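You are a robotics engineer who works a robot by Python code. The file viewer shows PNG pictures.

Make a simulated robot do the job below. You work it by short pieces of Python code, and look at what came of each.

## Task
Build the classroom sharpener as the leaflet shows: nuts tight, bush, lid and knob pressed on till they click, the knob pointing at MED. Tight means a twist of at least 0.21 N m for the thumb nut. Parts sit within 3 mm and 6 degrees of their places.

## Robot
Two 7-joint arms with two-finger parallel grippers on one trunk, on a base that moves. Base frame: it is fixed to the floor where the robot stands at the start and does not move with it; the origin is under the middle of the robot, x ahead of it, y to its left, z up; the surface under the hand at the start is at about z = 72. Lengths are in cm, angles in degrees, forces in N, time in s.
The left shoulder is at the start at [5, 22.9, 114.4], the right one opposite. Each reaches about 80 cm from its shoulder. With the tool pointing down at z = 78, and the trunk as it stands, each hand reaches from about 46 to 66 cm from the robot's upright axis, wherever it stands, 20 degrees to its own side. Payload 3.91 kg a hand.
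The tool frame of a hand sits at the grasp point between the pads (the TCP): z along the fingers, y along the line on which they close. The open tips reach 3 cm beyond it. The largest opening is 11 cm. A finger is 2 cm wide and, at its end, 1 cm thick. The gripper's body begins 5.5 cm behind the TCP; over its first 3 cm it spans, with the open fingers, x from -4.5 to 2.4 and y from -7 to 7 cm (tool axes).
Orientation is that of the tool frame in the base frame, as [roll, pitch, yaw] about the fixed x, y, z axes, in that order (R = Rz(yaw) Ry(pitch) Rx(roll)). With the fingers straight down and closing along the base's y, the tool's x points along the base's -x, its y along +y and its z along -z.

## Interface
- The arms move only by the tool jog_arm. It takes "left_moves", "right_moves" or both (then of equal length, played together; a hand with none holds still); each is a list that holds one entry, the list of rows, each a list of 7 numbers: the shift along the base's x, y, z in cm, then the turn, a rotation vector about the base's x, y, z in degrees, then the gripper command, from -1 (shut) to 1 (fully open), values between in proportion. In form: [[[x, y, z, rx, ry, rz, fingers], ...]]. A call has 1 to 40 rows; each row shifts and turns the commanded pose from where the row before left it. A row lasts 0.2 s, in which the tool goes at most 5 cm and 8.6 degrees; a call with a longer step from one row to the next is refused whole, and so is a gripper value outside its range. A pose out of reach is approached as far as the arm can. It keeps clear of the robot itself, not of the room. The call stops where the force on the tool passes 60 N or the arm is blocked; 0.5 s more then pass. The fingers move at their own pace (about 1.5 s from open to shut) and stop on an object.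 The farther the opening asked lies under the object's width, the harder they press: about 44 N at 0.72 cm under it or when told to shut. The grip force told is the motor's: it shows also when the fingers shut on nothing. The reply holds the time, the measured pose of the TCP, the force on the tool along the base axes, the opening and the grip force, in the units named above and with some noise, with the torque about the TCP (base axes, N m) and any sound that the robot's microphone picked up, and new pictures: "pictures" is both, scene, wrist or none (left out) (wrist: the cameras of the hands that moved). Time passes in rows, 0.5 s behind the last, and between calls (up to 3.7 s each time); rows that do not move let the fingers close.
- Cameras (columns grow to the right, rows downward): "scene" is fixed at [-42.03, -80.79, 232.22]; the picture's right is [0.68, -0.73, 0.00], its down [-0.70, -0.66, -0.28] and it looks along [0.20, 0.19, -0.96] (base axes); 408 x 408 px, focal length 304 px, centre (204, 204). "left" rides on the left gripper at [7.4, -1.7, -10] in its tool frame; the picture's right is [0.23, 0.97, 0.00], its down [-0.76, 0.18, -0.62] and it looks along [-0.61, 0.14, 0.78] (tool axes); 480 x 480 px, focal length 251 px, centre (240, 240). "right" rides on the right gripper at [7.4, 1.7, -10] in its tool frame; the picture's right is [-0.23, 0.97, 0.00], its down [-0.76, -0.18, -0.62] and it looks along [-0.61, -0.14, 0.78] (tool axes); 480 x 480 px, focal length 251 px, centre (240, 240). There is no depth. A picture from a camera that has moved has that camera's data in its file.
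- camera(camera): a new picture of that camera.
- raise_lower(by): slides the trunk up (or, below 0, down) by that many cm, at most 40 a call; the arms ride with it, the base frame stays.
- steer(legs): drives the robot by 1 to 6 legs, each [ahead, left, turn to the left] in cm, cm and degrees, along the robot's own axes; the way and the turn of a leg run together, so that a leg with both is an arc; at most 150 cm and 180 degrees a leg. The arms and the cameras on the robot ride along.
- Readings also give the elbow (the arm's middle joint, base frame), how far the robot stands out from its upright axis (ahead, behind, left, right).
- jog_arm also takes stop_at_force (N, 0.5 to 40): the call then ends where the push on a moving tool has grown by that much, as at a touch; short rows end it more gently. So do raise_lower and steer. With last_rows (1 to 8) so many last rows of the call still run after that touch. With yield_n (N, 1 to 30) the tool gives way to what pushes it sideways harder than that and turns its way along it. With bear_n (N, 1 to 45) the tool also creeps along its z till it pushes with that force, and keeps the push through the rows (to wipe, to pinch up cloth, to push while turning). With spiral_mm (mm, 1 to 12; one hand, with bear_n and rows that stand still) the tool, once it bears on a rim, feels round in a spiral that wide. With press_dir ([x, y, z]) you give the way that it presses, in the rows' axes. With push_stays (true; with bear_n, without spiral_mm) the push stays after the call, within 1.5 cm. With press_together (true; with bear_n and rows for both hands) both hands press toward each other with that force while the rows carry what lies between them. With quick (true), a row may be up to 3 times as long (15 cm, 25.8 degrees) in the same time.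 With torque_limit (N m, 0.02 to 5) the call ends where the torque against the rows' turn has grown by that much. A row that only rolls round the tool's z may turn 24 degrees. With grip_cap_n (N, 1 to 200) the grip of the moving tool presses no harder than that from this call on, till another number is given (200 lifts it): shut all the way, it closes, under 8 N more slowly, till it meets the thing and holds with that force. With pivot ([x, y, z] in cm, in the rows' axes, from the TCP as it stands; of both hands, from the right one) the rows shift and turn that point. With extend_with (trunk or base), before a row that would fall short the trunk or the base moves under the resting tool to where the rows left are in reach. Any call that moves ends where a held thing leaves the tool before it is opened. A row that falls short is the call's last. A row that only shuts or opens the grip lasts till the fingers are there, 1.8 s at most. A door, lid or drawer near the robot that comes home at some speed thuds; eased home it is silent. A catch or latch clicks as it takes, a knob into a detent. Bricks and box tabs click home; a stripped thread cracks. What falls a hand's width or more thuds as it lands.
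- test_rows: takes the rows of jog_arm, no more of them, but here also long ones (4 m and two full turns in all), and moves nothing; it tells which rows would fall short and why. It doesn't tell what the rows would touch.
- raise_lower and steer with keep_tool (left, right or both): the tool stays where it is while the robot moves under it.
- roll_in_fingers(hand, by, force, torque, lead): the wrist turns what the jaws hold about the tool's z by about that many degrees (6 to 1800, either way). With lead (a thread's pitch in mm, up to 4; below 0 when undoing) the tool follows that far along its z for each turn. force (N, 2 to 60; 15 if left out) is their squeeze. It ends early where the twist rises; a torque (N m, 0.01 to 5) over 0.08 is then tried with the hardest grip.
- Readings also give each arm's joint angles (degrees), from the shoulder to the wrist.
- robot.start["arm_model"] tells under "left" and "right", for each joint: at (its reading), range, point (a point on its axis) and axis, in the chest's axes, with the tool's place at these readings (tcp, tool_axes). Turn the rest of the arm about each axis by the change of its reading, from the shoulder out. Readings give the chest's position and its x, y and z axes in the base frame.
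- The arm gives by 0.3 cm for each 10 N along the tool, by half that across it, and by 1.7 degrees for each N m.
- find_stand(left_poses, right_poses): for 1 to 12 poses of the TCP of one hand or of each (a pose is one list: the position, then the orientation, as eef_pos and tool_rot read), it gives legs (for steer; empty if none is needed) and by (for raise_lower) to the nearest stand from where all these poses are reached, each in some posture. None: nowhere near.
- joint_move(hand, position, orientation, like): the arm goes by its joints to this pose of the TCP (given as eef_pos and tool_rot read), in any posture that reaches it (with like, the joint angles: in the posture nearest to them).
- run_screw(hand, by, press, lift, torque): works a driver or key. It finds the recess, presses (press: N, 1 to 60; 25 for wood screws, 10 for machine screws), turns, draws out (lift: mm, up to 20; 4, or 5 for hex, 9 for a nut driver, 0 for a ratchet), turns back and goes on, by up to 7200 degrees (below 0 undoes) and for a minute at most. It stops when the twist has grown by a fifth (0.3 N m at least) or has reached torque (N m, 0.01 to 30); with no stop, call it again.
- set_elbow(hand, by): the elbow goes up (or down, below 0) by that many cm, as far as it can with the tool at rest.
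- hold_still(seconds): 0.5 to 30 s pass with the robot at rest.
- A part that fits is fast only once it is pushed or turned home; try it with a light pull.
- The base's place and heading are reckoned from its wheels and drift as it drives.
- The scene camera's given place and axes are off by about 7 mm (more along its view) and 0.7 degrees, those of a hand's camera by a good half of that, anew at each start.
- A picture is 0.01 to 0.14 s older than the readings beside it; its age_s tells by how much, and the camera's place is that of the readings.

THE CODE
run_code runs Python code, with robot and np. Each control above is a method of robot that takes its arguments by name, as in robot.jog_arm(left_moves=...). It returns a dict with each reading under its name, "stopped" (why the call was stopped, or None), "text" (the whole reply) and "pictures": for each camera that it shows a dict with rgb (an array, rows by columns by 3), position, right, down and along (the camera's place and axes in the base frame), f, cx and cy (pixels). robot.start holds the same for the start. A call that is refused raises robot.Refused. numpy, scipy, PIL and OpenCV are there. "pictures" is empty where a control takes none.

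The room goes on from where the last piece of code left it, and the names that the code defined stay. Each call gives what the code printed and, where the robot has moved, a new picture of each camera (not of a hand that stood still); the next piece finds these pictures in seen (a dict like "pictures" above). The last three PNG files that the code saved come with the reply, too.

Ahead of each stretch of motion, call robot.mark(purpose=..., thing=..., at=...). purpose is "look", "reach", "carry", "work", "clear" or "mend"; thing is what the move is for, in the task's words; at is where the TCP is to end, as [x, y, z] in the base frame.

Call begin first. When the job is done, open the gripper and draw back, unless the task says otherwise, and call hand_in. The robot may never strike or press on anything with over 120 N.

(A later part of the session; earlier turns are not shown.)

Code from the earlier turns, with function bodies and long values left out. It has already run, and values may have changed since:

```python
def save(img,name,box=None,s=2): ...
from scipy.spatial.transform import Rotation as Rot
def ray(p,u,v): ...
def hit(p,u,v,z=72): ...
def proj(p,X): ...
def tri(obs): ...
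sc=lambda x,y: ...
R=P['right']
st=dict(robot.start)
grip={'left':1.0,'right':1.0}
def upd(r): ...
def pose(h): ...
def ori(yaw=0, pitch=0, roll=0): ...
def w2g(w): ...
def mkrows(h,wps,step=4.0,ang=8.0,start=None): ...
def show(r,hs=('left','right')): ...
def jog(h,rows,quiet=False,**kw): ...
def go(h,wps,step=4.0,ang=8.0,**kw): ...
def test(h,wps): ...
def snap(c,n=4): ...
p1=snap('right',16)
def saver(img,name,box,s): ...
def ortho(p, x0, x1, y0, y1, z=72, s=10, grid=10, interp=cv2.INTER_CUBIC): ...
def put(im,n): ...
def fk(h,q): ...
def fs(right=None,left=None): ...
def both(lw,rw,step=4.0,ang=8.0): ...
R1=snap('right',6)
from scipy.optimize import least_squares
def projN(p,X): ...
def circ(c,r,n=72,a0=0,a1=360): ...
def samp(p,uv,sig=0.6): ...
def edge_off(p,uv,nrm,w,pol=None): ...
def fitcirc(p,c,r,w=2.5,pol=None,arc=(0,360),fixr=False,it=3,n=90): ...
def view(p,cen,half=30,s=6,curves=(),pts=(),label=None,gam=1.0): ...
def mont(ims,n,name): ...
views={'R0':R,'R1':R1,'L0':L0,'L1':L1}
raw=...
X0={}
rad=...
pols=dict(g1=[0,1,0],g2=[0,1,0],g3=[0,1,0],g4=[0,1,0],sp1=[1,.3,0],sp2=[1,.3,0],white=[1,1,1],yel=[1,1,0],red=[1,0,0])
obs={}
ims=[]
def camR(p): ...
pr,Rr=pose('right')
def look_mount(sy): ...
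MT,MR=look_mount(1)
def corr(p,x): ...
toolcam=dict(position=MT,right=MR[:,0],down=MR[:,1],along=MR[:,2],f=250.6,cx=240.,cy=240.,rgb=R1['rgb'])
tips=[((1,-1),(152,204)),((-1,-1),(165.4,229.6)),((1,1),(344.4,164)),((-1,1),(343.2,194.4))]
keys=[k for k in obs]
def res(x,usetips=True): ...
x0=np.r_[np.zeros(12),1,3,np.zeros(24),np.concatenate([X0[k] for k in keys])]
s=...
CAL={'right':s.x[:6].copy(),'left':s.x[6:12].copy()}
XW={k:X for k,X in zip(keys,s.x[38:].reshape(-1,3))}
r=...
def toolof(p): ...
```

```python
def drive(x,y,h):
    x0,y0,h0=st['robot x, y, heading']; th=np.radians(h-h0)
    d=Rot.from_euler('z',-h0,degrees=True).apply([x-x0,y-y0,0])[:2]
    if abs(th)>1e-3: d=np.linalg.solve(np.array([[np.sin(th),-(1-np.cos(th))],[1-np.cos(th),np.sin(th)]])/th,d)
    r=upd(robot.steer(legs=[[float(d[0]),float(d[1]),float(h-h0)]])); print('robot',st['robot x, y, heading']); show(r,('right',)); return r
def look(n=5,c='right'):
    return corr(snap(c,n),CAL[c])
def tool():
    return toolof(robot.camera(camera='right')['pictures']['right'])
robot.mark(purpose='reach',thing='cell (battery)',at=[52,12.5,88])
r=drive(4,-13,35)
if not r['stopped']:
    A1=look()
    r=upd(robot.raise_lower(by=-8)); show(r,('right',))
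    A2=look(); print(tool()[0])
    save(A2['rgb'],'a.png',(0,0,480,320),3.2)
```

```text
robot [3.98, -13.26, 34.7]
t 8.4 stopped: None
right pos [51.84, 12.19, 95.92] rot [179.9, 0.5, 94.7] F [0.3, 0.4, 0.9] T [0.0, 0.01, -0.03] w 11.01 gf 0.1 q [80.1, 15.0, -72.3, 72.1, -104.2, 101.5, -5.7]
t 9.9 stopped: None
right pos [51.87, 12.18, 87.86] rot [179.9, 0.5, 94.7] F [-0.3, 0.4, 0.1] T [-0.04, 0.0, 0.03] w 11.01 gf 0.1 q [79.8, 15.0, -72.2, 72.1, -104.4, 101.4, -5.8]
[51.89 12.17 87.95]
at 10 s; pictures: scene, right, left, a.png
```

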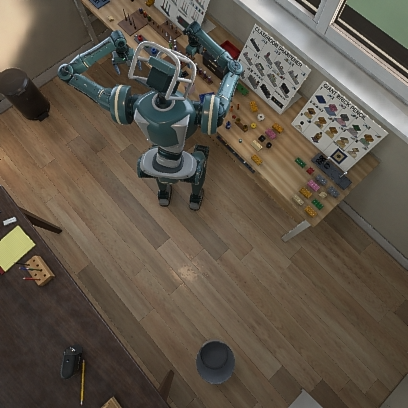

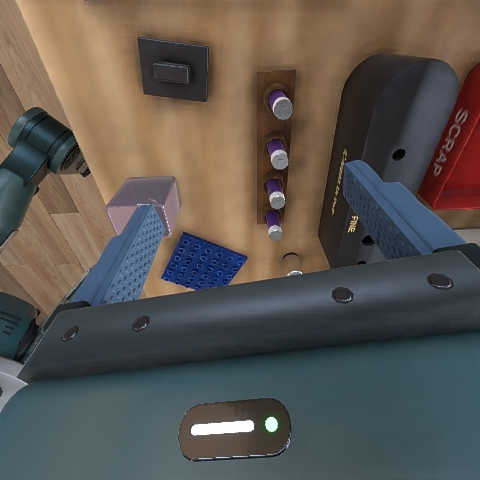

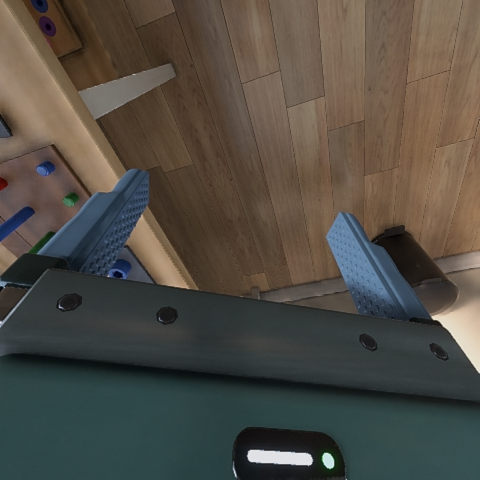

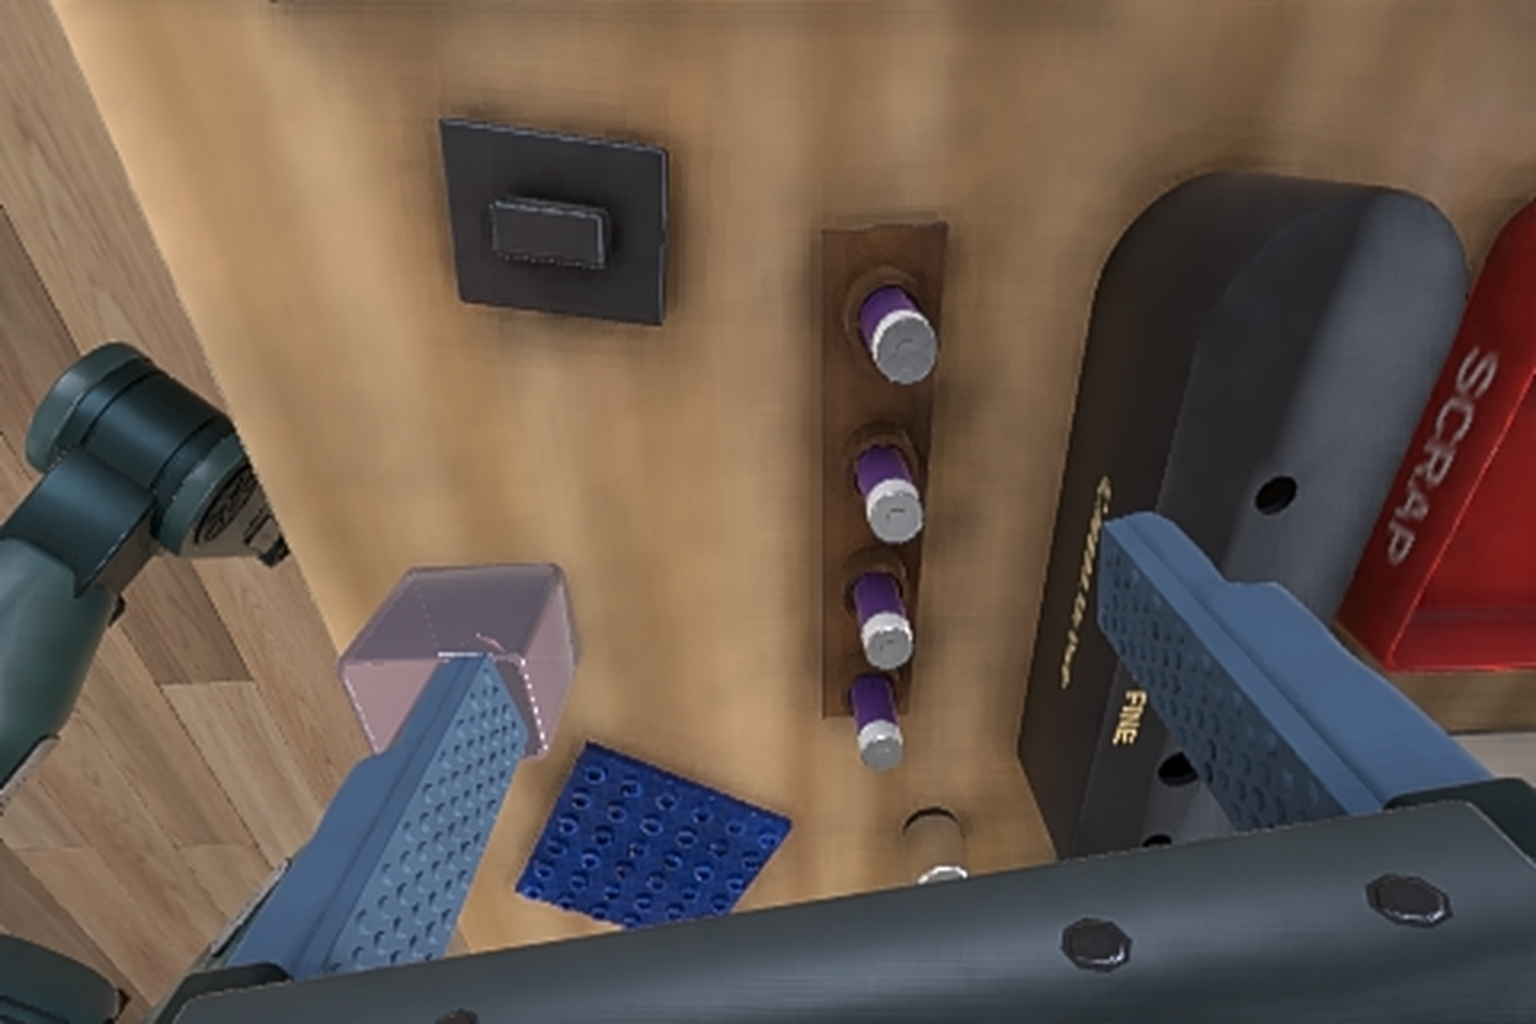

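```python
ims=[];B=[]
for uv in [(907,347),(895,514),(887,647),(880,749)]:
    c=hit(A2,uv[0]/3.2,uv[1]/3.2,77.05); o=[]
    for p in (A1,A2):
        c2,r_,e=fitcirc(p,c,.7,w=1.6); o.append((p,*proj(p,c2))); print(c2,round(r_,2),round(e,2),end=' | ')
        ims.append(view(p,c2,22,8,[circ(c2,r_,30),circ(c2-[0,0,3.5],r_,30),circ(c2-[0,0,4.8],1.0,30)]))
    B.append(c2); print(tri(o))
mont(ims,4,'a.png')
put(ortho(A2,38,68,-2,26,z=77.05,s=35,grid=2),'b.png')
```

```text
[55.24 15.05 77.05] 0.7 0.09 | [55.18 15.03 77.05] 0.75 0.23 | (array([55.22, 15.02, 76.93]), [array([-0.3,  0.2]), array([ 0.4, -0.3])])
[54.82 11.08 77.05] 0.7 0.08 | [54.83 10.91 77.05] 0.7 0.23 | (array([54.69, 11.49, 78.46]), [array([-0.2,  0.1]), array([ 0.2, -0.1])])
[54.42  7.1  77.05] 0.7 0.16 | [54.4   6.89 77.05] 0.7 0.08 | (array([54.31,  7.64, 78.29]), [array([-0.2,  0.1]), array([ 0.2, -0.1])])
[53.98  3.1  77.05] 0.66 0.17 | [53.97  2.92 77.05] 0.68 0.19 | (array([53.93,  3.56, 77.86]), [array([-0.1,  0. ]), array([ 0.1, -0. ])])
at 10 s; pictures: a.png, b.png
```

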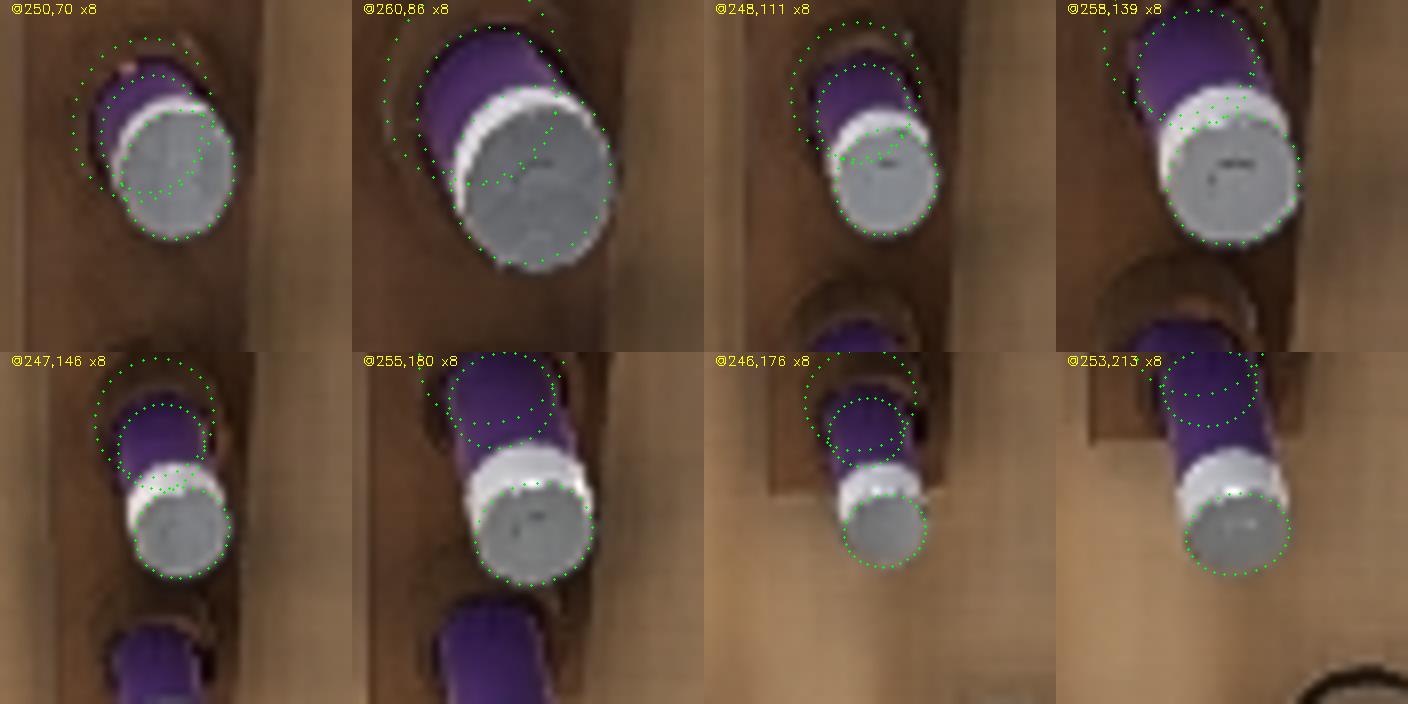

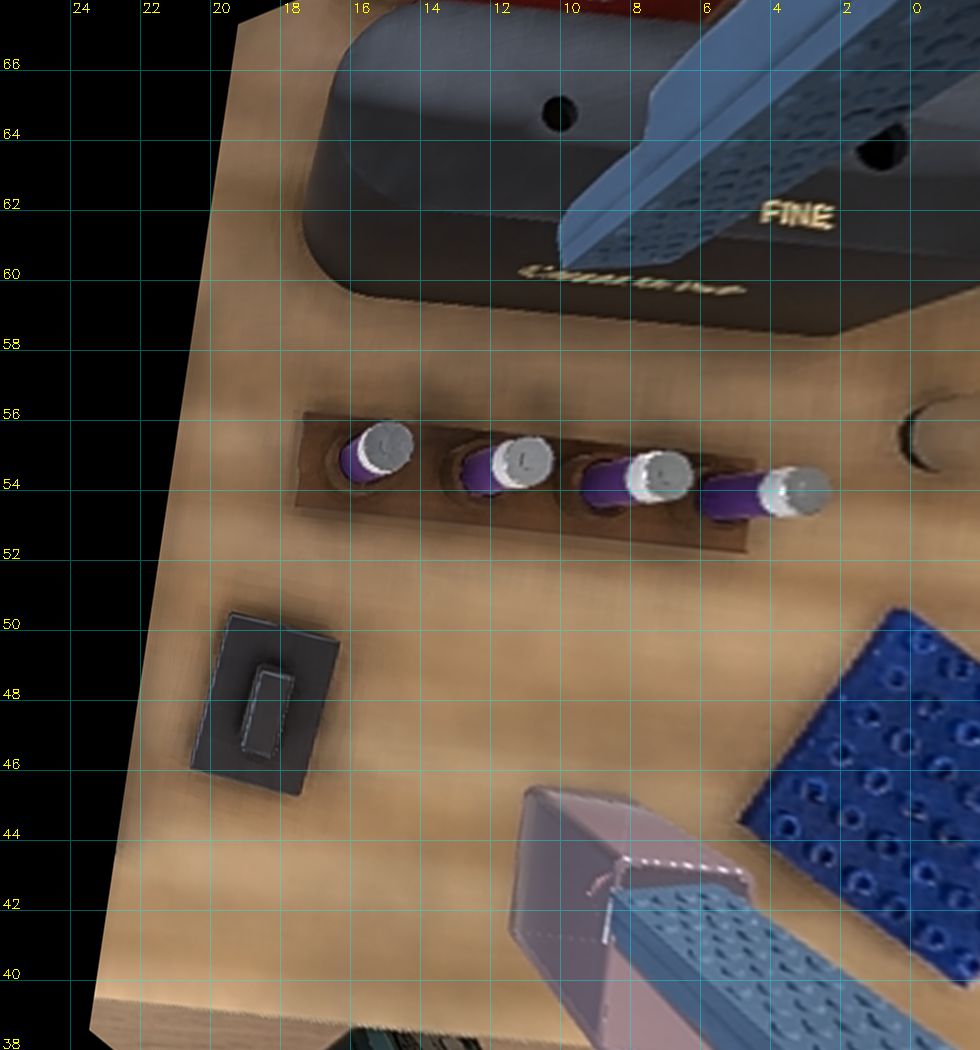

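```python
def pose(h):
    if h=='right': return tool()
    return np.array(st[h+'_eef_pos'],float),Rot.from_euler('xyz',st[h+'_tool_rot'],degrees=True)
def yawof(Rr): 
    x=Rr.apply([-1,0,0]); return np.degrees(np.arctan2(x[1],x[0]))
def where():
    p,Rr=tool(); z=Rr.apply([0,0,1]); print('TCP',p,'yaw %.2f'%yawof(Rr),'lean(deg) x %.2f y %.2f'%tuple(np.degrees(z[:2]))); return p,Rr
def show(r,hs=('right',)):
    print('t',r.get('clock'),'stopped:',r.get('stopped'))
    for h in hs:
        print(h,'F',st[h+'_contact_force'],'T',st[h+'_torque'],'w',st[h+'_gripper_width'],'gf',st[h+'_gripper_force'],'q',st[h+'_joint angles'],'chest z',st['chest position'][2])
    known=('clock','left_','right_','trunk','robot x','stands','chest','left joints allow','right joints allow')
    for l in r['text'].split('\n'):
        if not l.startswith(known): print('  >',l)
    where()
robot.mark(purpose='reach',thing='cell (battery)',at=[55.2,15.05,78.8])
r=go('right',[([55.2,15.05,82.3],ori(-90),w2g(3.4))],step=2)
A3=look(); save(A3['rgb'],'a.png',(0,0,480,320),3.2)
```

```text
t 11.1 stopped: None
right F [-0.9, 0.0, -0.6] T [-0.02, -0.05, 0.01] w 3.42 gf 0.0 q [77.5, 7.8, -75.0, 53.6, -107.9, 93.4, -11.9] chest z 106.53
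TCP [55.18 15.22 82.19] yaw -89.71 lean(deg) x 0.04 y -0.21
at 11 s; pictures: scene, right, a.png
```

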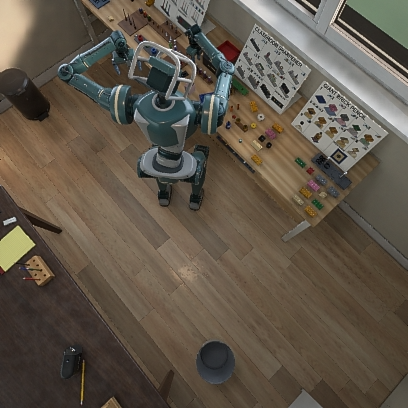

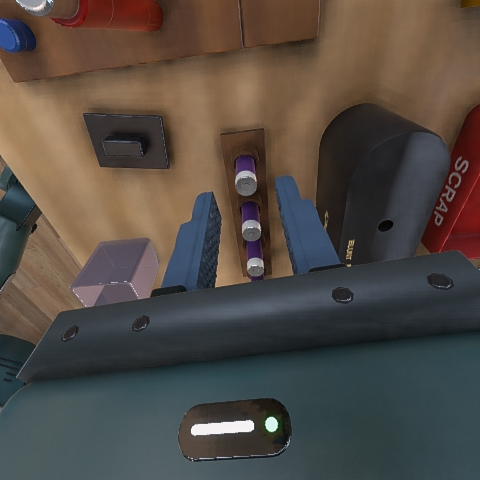

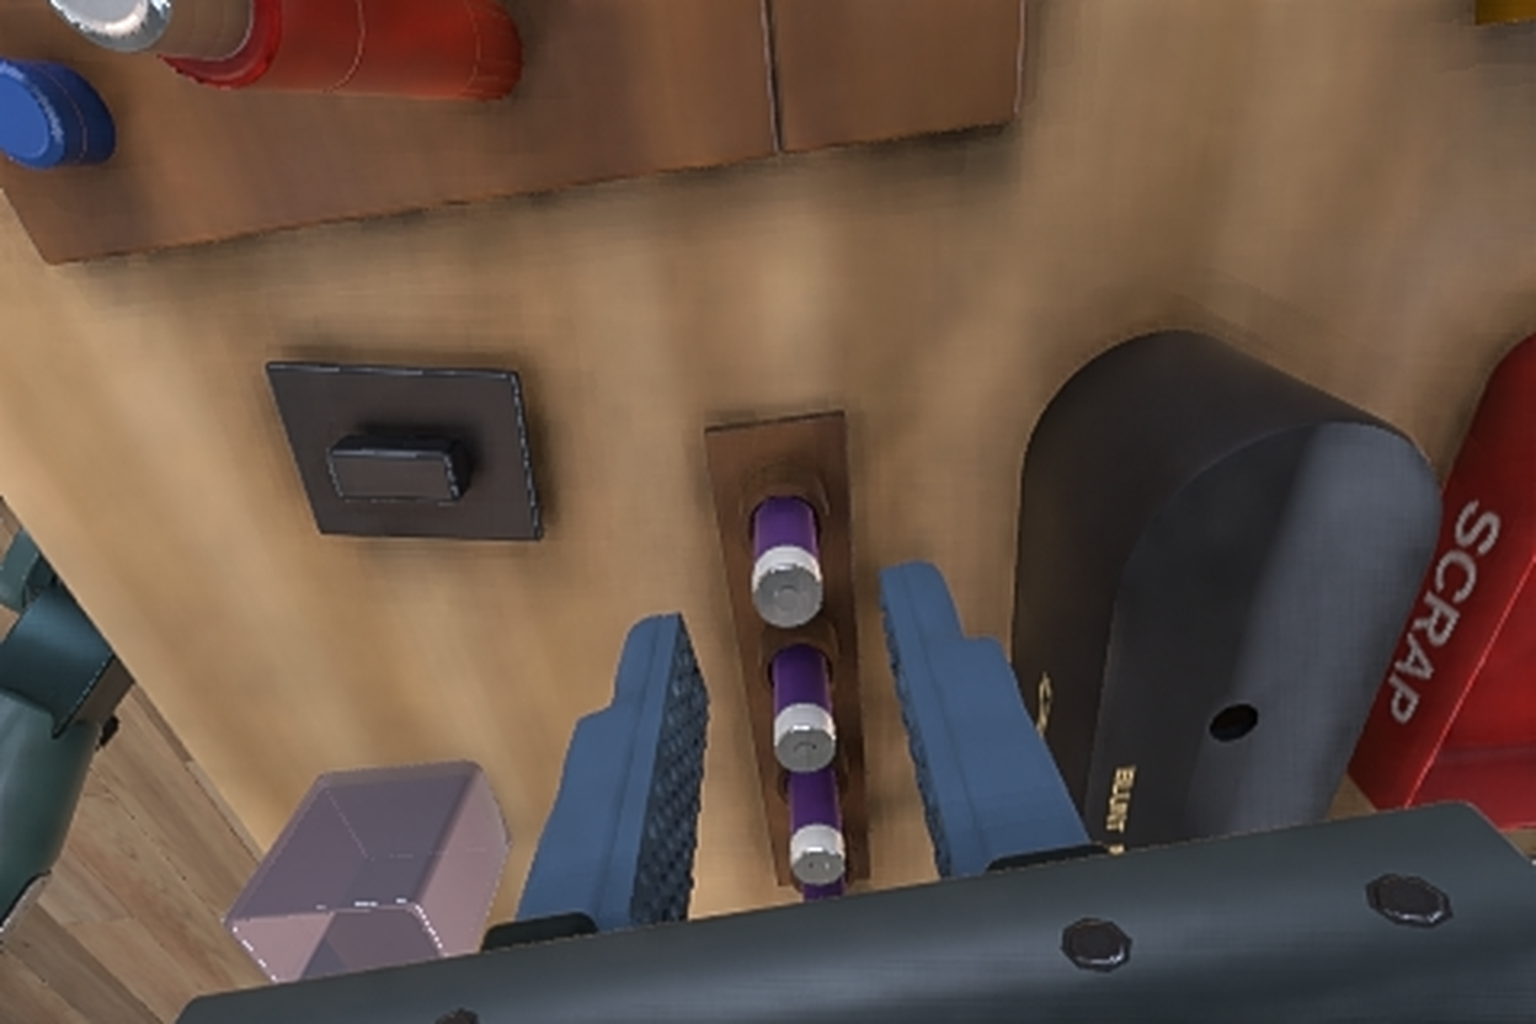

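```python
def fitline(p,a,b,w=2.0,pol=None,n=24,t0=.1,t1=.9):
    a=np.array(a,float);b=np.array(b,float)
    for k in range(2):
        t=np.linspace(t0,t1,n);uv=a+(b-a)*t[:,None];d=(b-a)/np.linalg.norm(b-a);nr=np.array([d[1],-d[0]])
        off,g,ok=edge_off(p,uv,np.tile(nr,(n,1)),w if k==0 else 1.2,pol)
        s=least_squares(lambda x:(x[0]+(x[1]-x[0])*t-off)[ok],[np.median(off)]*2,loss='cauchy',f_scale=.25)
        a=a+nr*s.x[0];b=b+nr*s.x[1]
    return a,b
def inter(l1,l2):
    h=lambda l:np.cross([*l[0],1],[*l[1],1]); x=np.cross(h(l1),h(l2)); return x[:2]/x[2]
def fitquad(p,uvs,w=2.0,pol=None):
    ls=[fitline(p,uvs[i],uvs[(i+1)%4],w,pol) for i in range(4)]
    return [inter(ls[i-1],ls[i]) for i in range(4)]
ims=[]
ob2={}
def add(k,v,uv): ob2.setdefault(k,{})[v]=tuple(uv)
VV={'A1':A1,'A2':A2,'A3':A3}
lid=[hit(A3,u/3.2,v/3.2,72.5) for u,v in [(267,363),(518,371),(543,541),(321,533)]]
rack=[hit(A3,u/3.2,v/3.2,72.25) for u,v in [(705,430),(845,411),(868,880),(780,885)]]
for v,p in VV.items():
    for nm,Q in (('lid',lid),('rack',rack)):
        q=fitquad(p,[proj(p,X) for X in Q])
        for i in range(4): add(f'{nm}{i}',v,q[i])
        ims.append(view(p,np.mean(Q,0),(55,80),3,pts=q,label=v))
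    for i,b in enumerate(B):
        if v=='A3' and i==3: continue
        c,r_,e=fitcirc(p,b,.7,w=1.6,fixr=False); add(f'b{4-i}',v,proj(p,c)); print(v,i,c,r_.round(2))
for v,uv in (('A2',(1276,495)),('A3',(1234,722))):
    p=VV[v];c,r_,e=fitcirc(p,hit(p,uv[0]/3.2,uv[1]/3.2,79.3),.42,pol=[1,1,1]);add('h1',v,proj(p,c));print(c,r_)
mont(ims,4,'a.png')
for k,o in ob2.items(): print(k,tri([(VV[v],*uv) for v,uv in o.items()]))
save(A1['rgb'],'b.png',(0,0,480,320),3.2)
```

```text
A1 0 [55.19 15.13 77.05] 0.76
A1 1 [54.82 11.08 77.05] 0.69
A1 2 [54.42  7.1  77.05] 0.7
A1 3 [53.98  3.1  77.05] 0.66
A2 0 [55.18 15.03 77.05] 0.74
A2 1 [54.83 10.9  77.05] 0.7
A2 2 [54.4   6.89 77.05] 0.7
A2 3 [53.97  2.92 77.05] 0.68
A3 0 [55.16 14.98 77.05] 0.71
A3 1 [54.74 11.   77.05] 0.7
A3 2 [54.34  7.   77.05] 0.67
[63.43 11.03 79.3 ] 0.4450746605072118
[63.37 11.47 79.3 ] 0.44274882346167477
lid0 (array([44.69, 20.9 , 72.7 ]), [array([-0.3, -0.9]), array([-0.6, -0.4]), array([1.4, 1.3])])
lid1 (array([49.93, 19.5 , 72.38]), [array([-0.1,  0.1]), array([-0.4, -0.8]), array([0.7, 0.6])])
lid2 (array([48.95, 15.68, 72.62]), [array([0.1, 0.8]), array([ 0. , -1.1]), array([-0.1,  0.1])])
lid3 (array([43.76, 17.1 , 72.87]), [array([-0. ,  0.4]), array([-0.4, -1.1]), array([0.5, 0.5])])
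rack0 (array([53.72, 17.16, 71.94]), [array([-0.4,  1.7]), array([-0.7, -3.8]), array([1.6, 1.6])])
rack1 (array([57.05, 17.11, 72.63]), [array([ 0.1, -1.2]), array([-0.4,  1.4]), array([0.3, 0.1])])
rack2 (array([55.4 ,  0.73, 71.94]), [array([-0.1,  0. ]), array([-0.3, -0.2]), array([0.5, 0.2])])
rack3 (array([52.05,  1.46, 72.27]), [array([0.4, 0.4]), array([-0.4, -0.7]), array([-0. ,  0.3])])
b4 (array([55.16, 15.13, 77.34]), [array([0. , 0.5]), array([ 0.3, -0.6]), array([-0.3, -0. ])])
b3 (array([54.79, 11.07, 77.22]), [array([-0.1,  0.5]), array([-0.3, -1.1]), array([0.5, 0.5])])
b2 (array([54.38,  7.11, 77.23]), [array([-0.1,  0.6]), array([-0.1, -1.1]), array([0.3, 0.5])])
b1 (array([53.92,  3.58, 77.88]), [array([-0.1,  0. ]), array([ 0.1, -0. ])])
h1 (array([63.97, 10.58, 78.28]), [array([-0.7, -0.1]), array([0.8, 0.2])])
at 11 s; pictures: a.png, b.png
```

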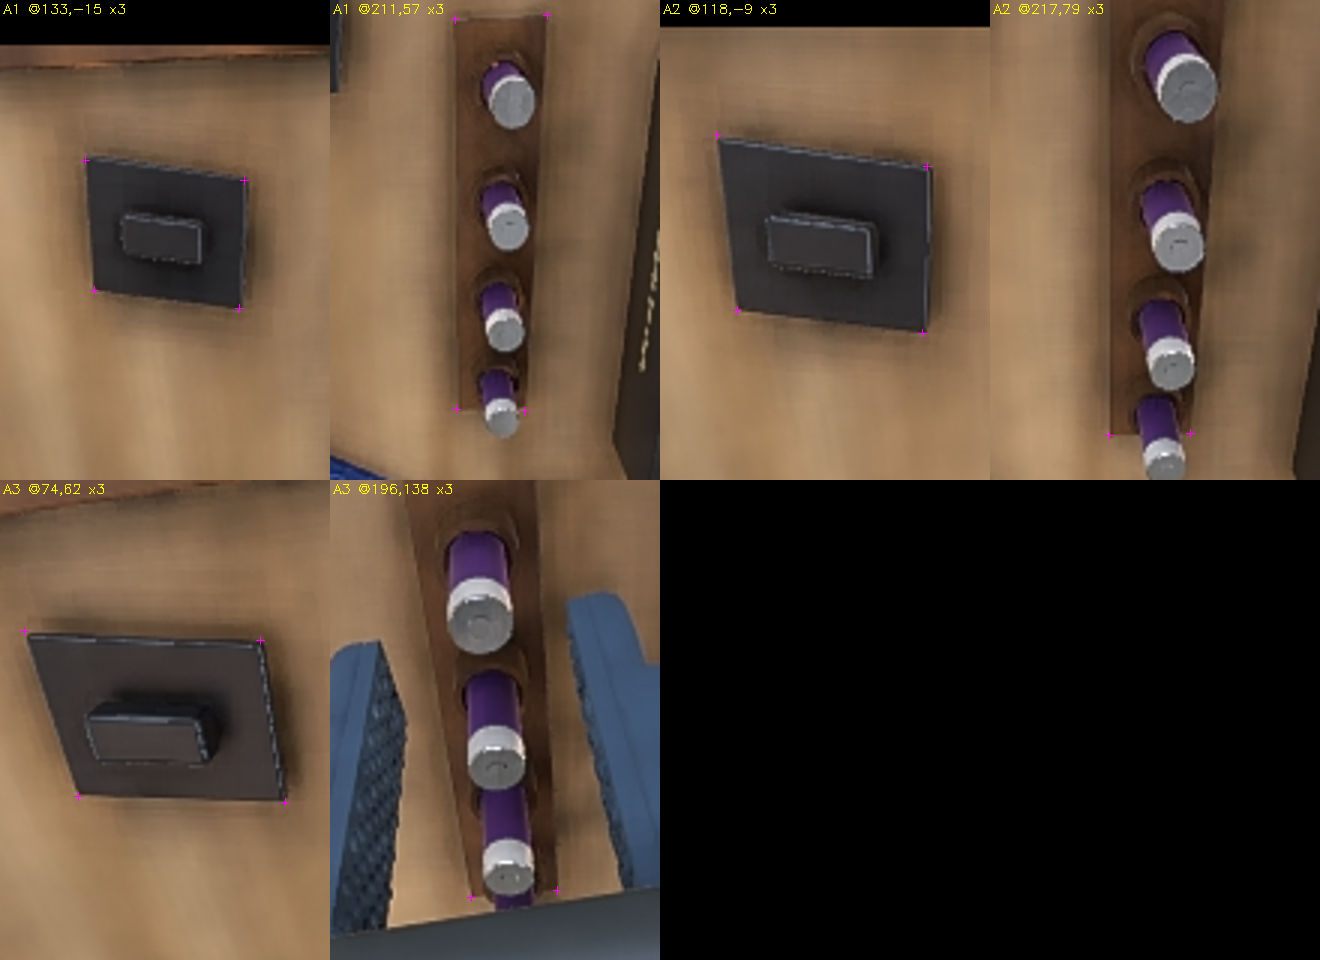

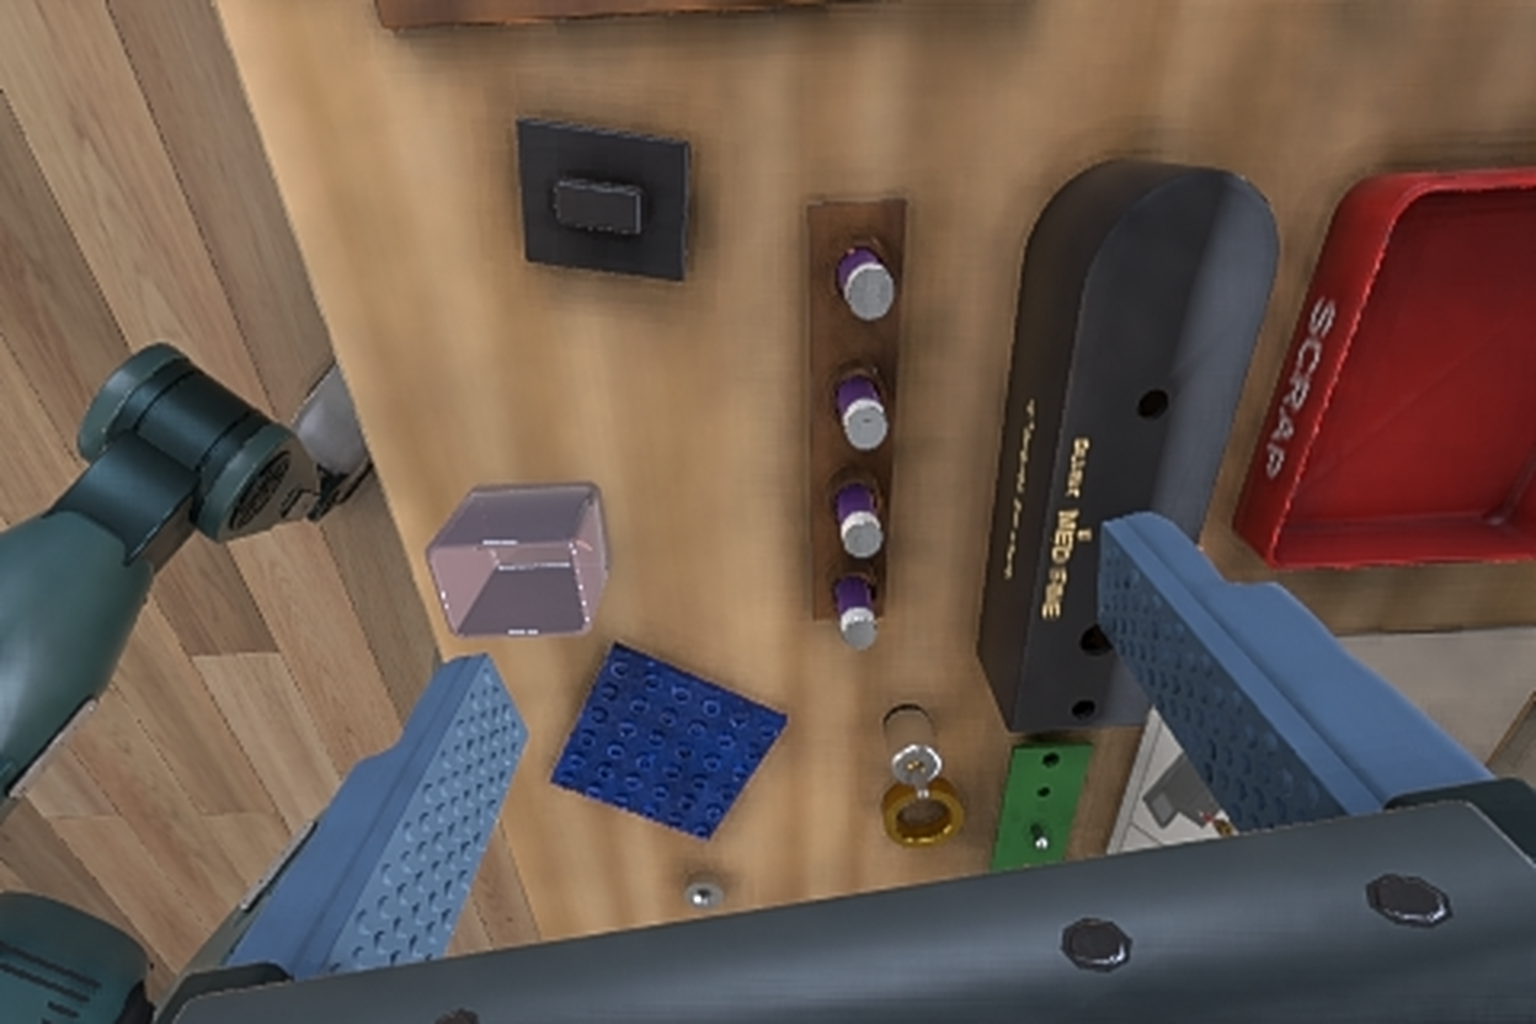

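```python
for p in (R1,A1,A2,A3):
    t,Q=toolof(p); print(np.array2string(t,precision=3),np.array2string(Q.as_euler('xyz',degrees=True),precision=3),p['age_s'])
print(st['right_eef_pos'],st['right_tool_rot'])
pp=r['pictures']
print(pp.keys())
for k in pp: print(k,pp[k]['position'])
print(seen['right']['position'],A3['raw']['position'])
```

```text
[53.73  -6.518 95.832] [179.927   0.337  59.694] 0.085
[51.888 12.244 95.769] [179.819   0.262  94.632] 0.075
[51.888 12.17  87.953] [179.826   0.291  94.558] 0.086
[55.185 15.224 82.187] [179.961   0.214  90.293] 0.091
[55.17, 15.18, 82.29] [-179.9, 0.4, 90.3]
dict_keys([])
[56.84 22.67 92.16] [56.84 22.67 92.16]
at 11 s; pictures: none, as the robot has not moved
```

```python
def rel(d,n=1,g=None,rv=(0,0,0)):
    g=grip['right'] if g is None else g
    return [[*map(float,np.array(d,float)/n),*map(float,np.array(rv,float)/n),float(g)] for _ in range(n)]
r=jog('right',rel([-0.02,-0.14,-3.5],3)+rel([0,0,0],1)+rel([0,0,0],1,g=w2g(0.7)))
A4=look(); save(A4['rgb'],'a.png',(140,100,360,290),6)
```

```text
t 13.1 stopped: None
right F [0.9, -0.3, 0.6] T [0.01, -0.03, -0.01] w 1.27 gf 31.4 q [74.5, 7.8, -76.2, 52.7, -109.0, 89.6, -12.4] chest z 106.53
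TCP [55.06 14.89 78.69] yaw -89.90 lean(deg) x -0.23 y 0.19
at 13 s; pictures: scene, right, a.png
```

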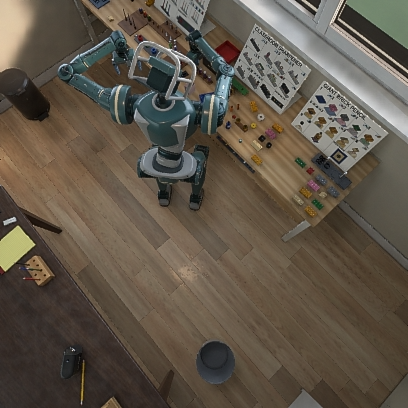

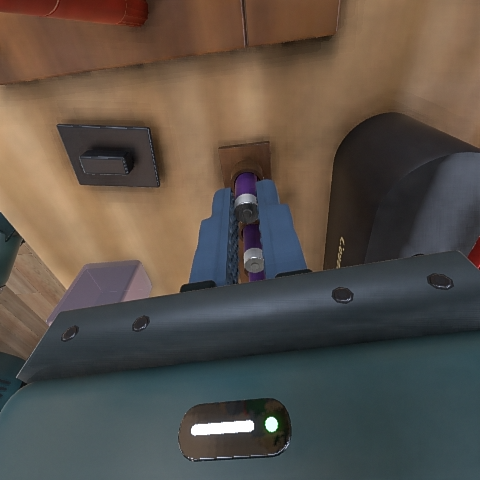

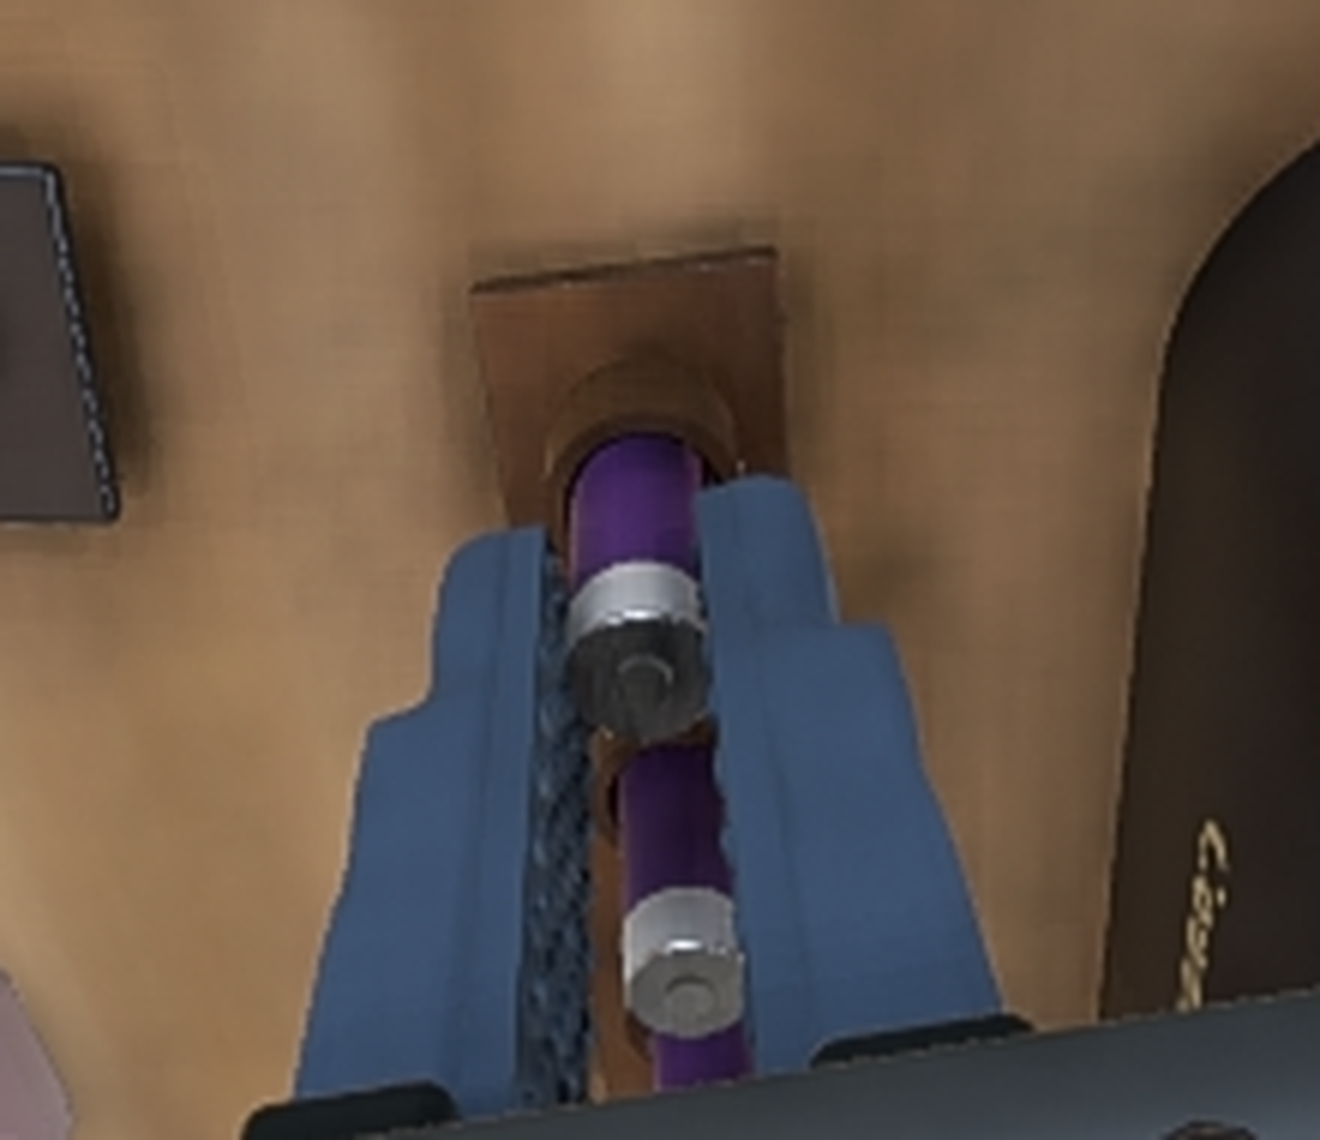

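```python
p0,_=tool()
wps=[(p0+[0,0,3],None,None,1.5),(p0+[-1,-3,8],None),([53,-10,90],None),([53,-55,90],None),([54.5,-71,89],ori(-94))]
test('right',wps)
rows=mkrows('right',wps,step=4.5)
print(len(rows))
if 'every row' in robot.test_rows(right_moves=[rows])['text']:
    robot.mark(purpose='carry',thing='cell (battery)',at=[55,-80,80])
    r=jog('right',rows)
    B1=look(); save(B1['rgb'],'a.png',(0,0,480,320),3.2)
```

```text
every row is in reach
23
t 18.3 stopped: None
right F [-0.7, 0.5, 0.0] T [-0.05, -0.01, 0.01] w 1.27 gf 30.6 q [70.5, 118.3, -83.5, 64.9, -77.6, 84.1, -104.6] chest z 105.96
TCP [ 54.83 -70.96  88.94] yaw -94.18 lean(deg) x 0.02 y -0.44
at 18 s; pictures: scene, right, a.png
```

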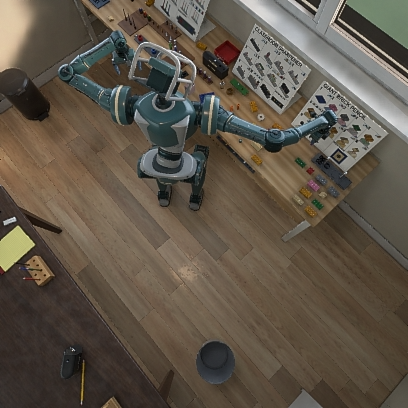

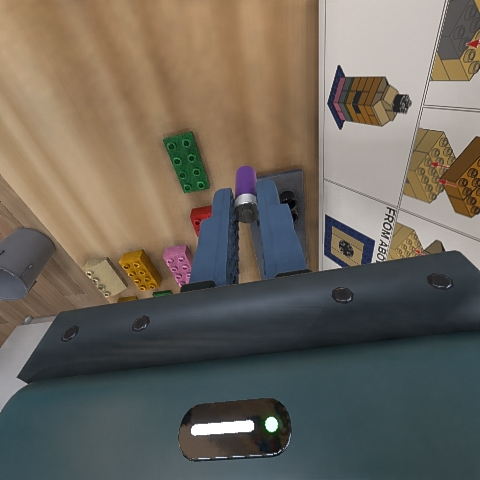

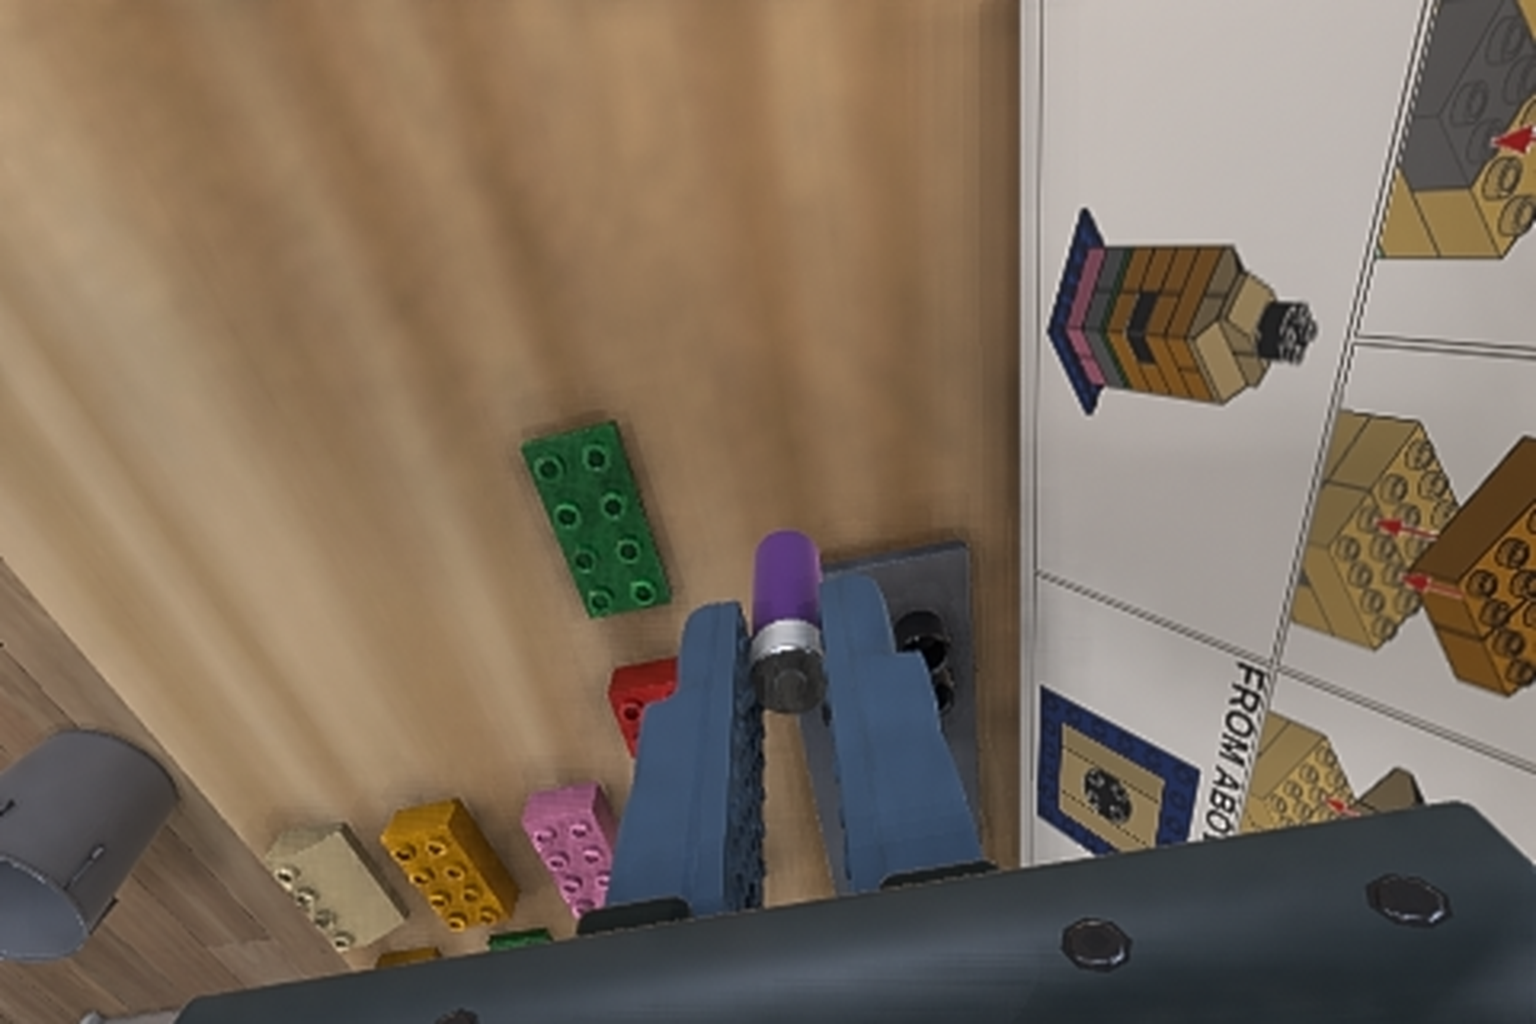

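```python
print(hit(B1,968/3.2,545/3.2,72.7),hit(B1,922/3.2,645/3.2,74),hit(B1,935/3.2,690/3.2,74),hit(B1,1020/3.2,400/3.2),hit(B1,1022/3.2,800/3.2))
put(ortho(B1,44,66,-96,-66,z=72.7,s=40,grid=2),'a.png')
```

```text
[ 59.89 -76.64  72.7 ] [ 57.62 -79.25  74.  ] [ 57.74 -81.28  74.  ] [ 62.25 -72.67  72.  ] [ 60.54 -89.65  72.  ]
at 18 s; pictures: a.png
```

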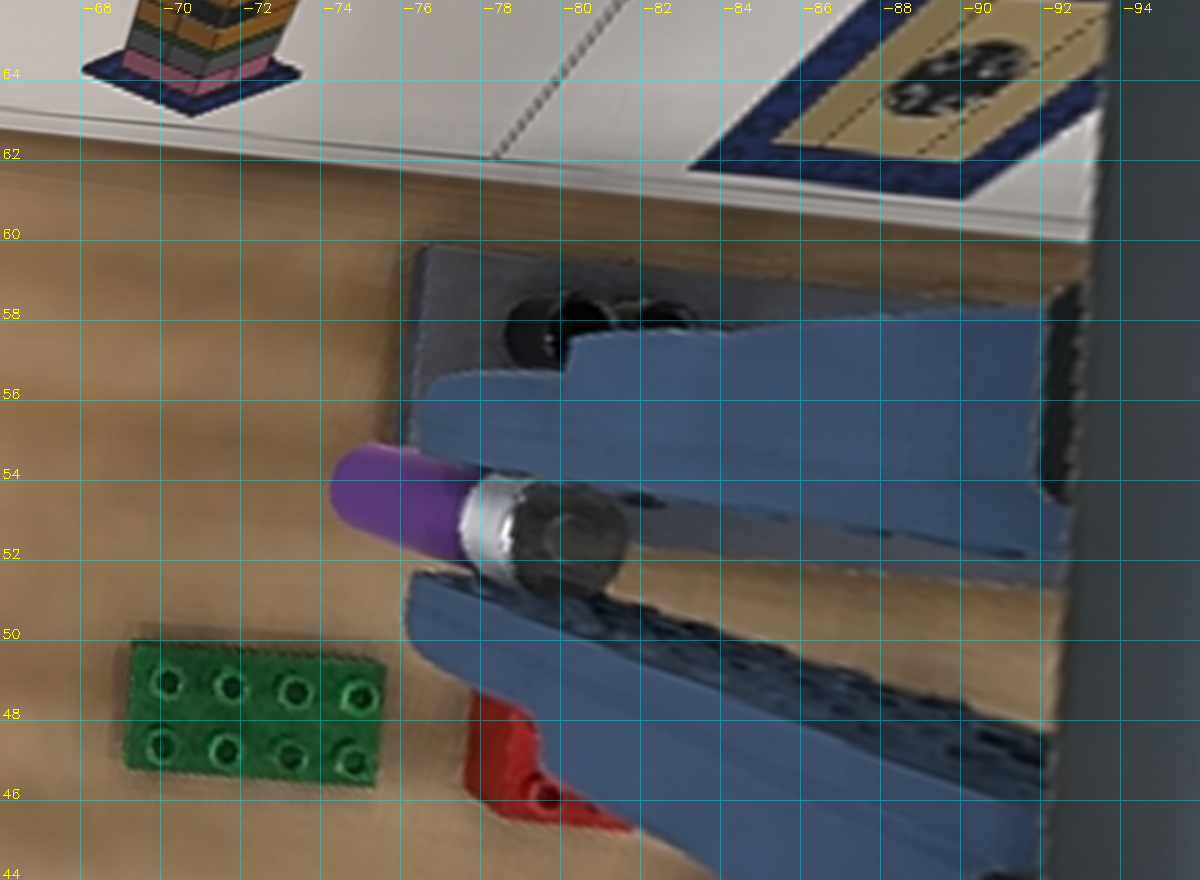

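```python
r=drive(4,-20.9,35)
B2=look(); save(B2['rgb'],'a.png',(160,60,360,280),6)
put(ortho(B2,48,64,-92,-72,z=74,s=60,grid=1),'b.png')
```

```text
robot [3.97, -21.01, 34.8]
t 19.6 stopped: None
right F [-0.7, 1.0, -0.6] T [0.01, 0.01, 0.0] w 1.27 gf 31.1 q [70.5, 118.2, -83.4, 64.7, -77.6, 84.2, -104.7] chest z 105.92
TCP [ 54.94 -78.52  89.14] yaw -94.14 lean(deg) x 0.04 y -0.31
at 20 s; pictures: scene, right, left, a.png, b.png
```

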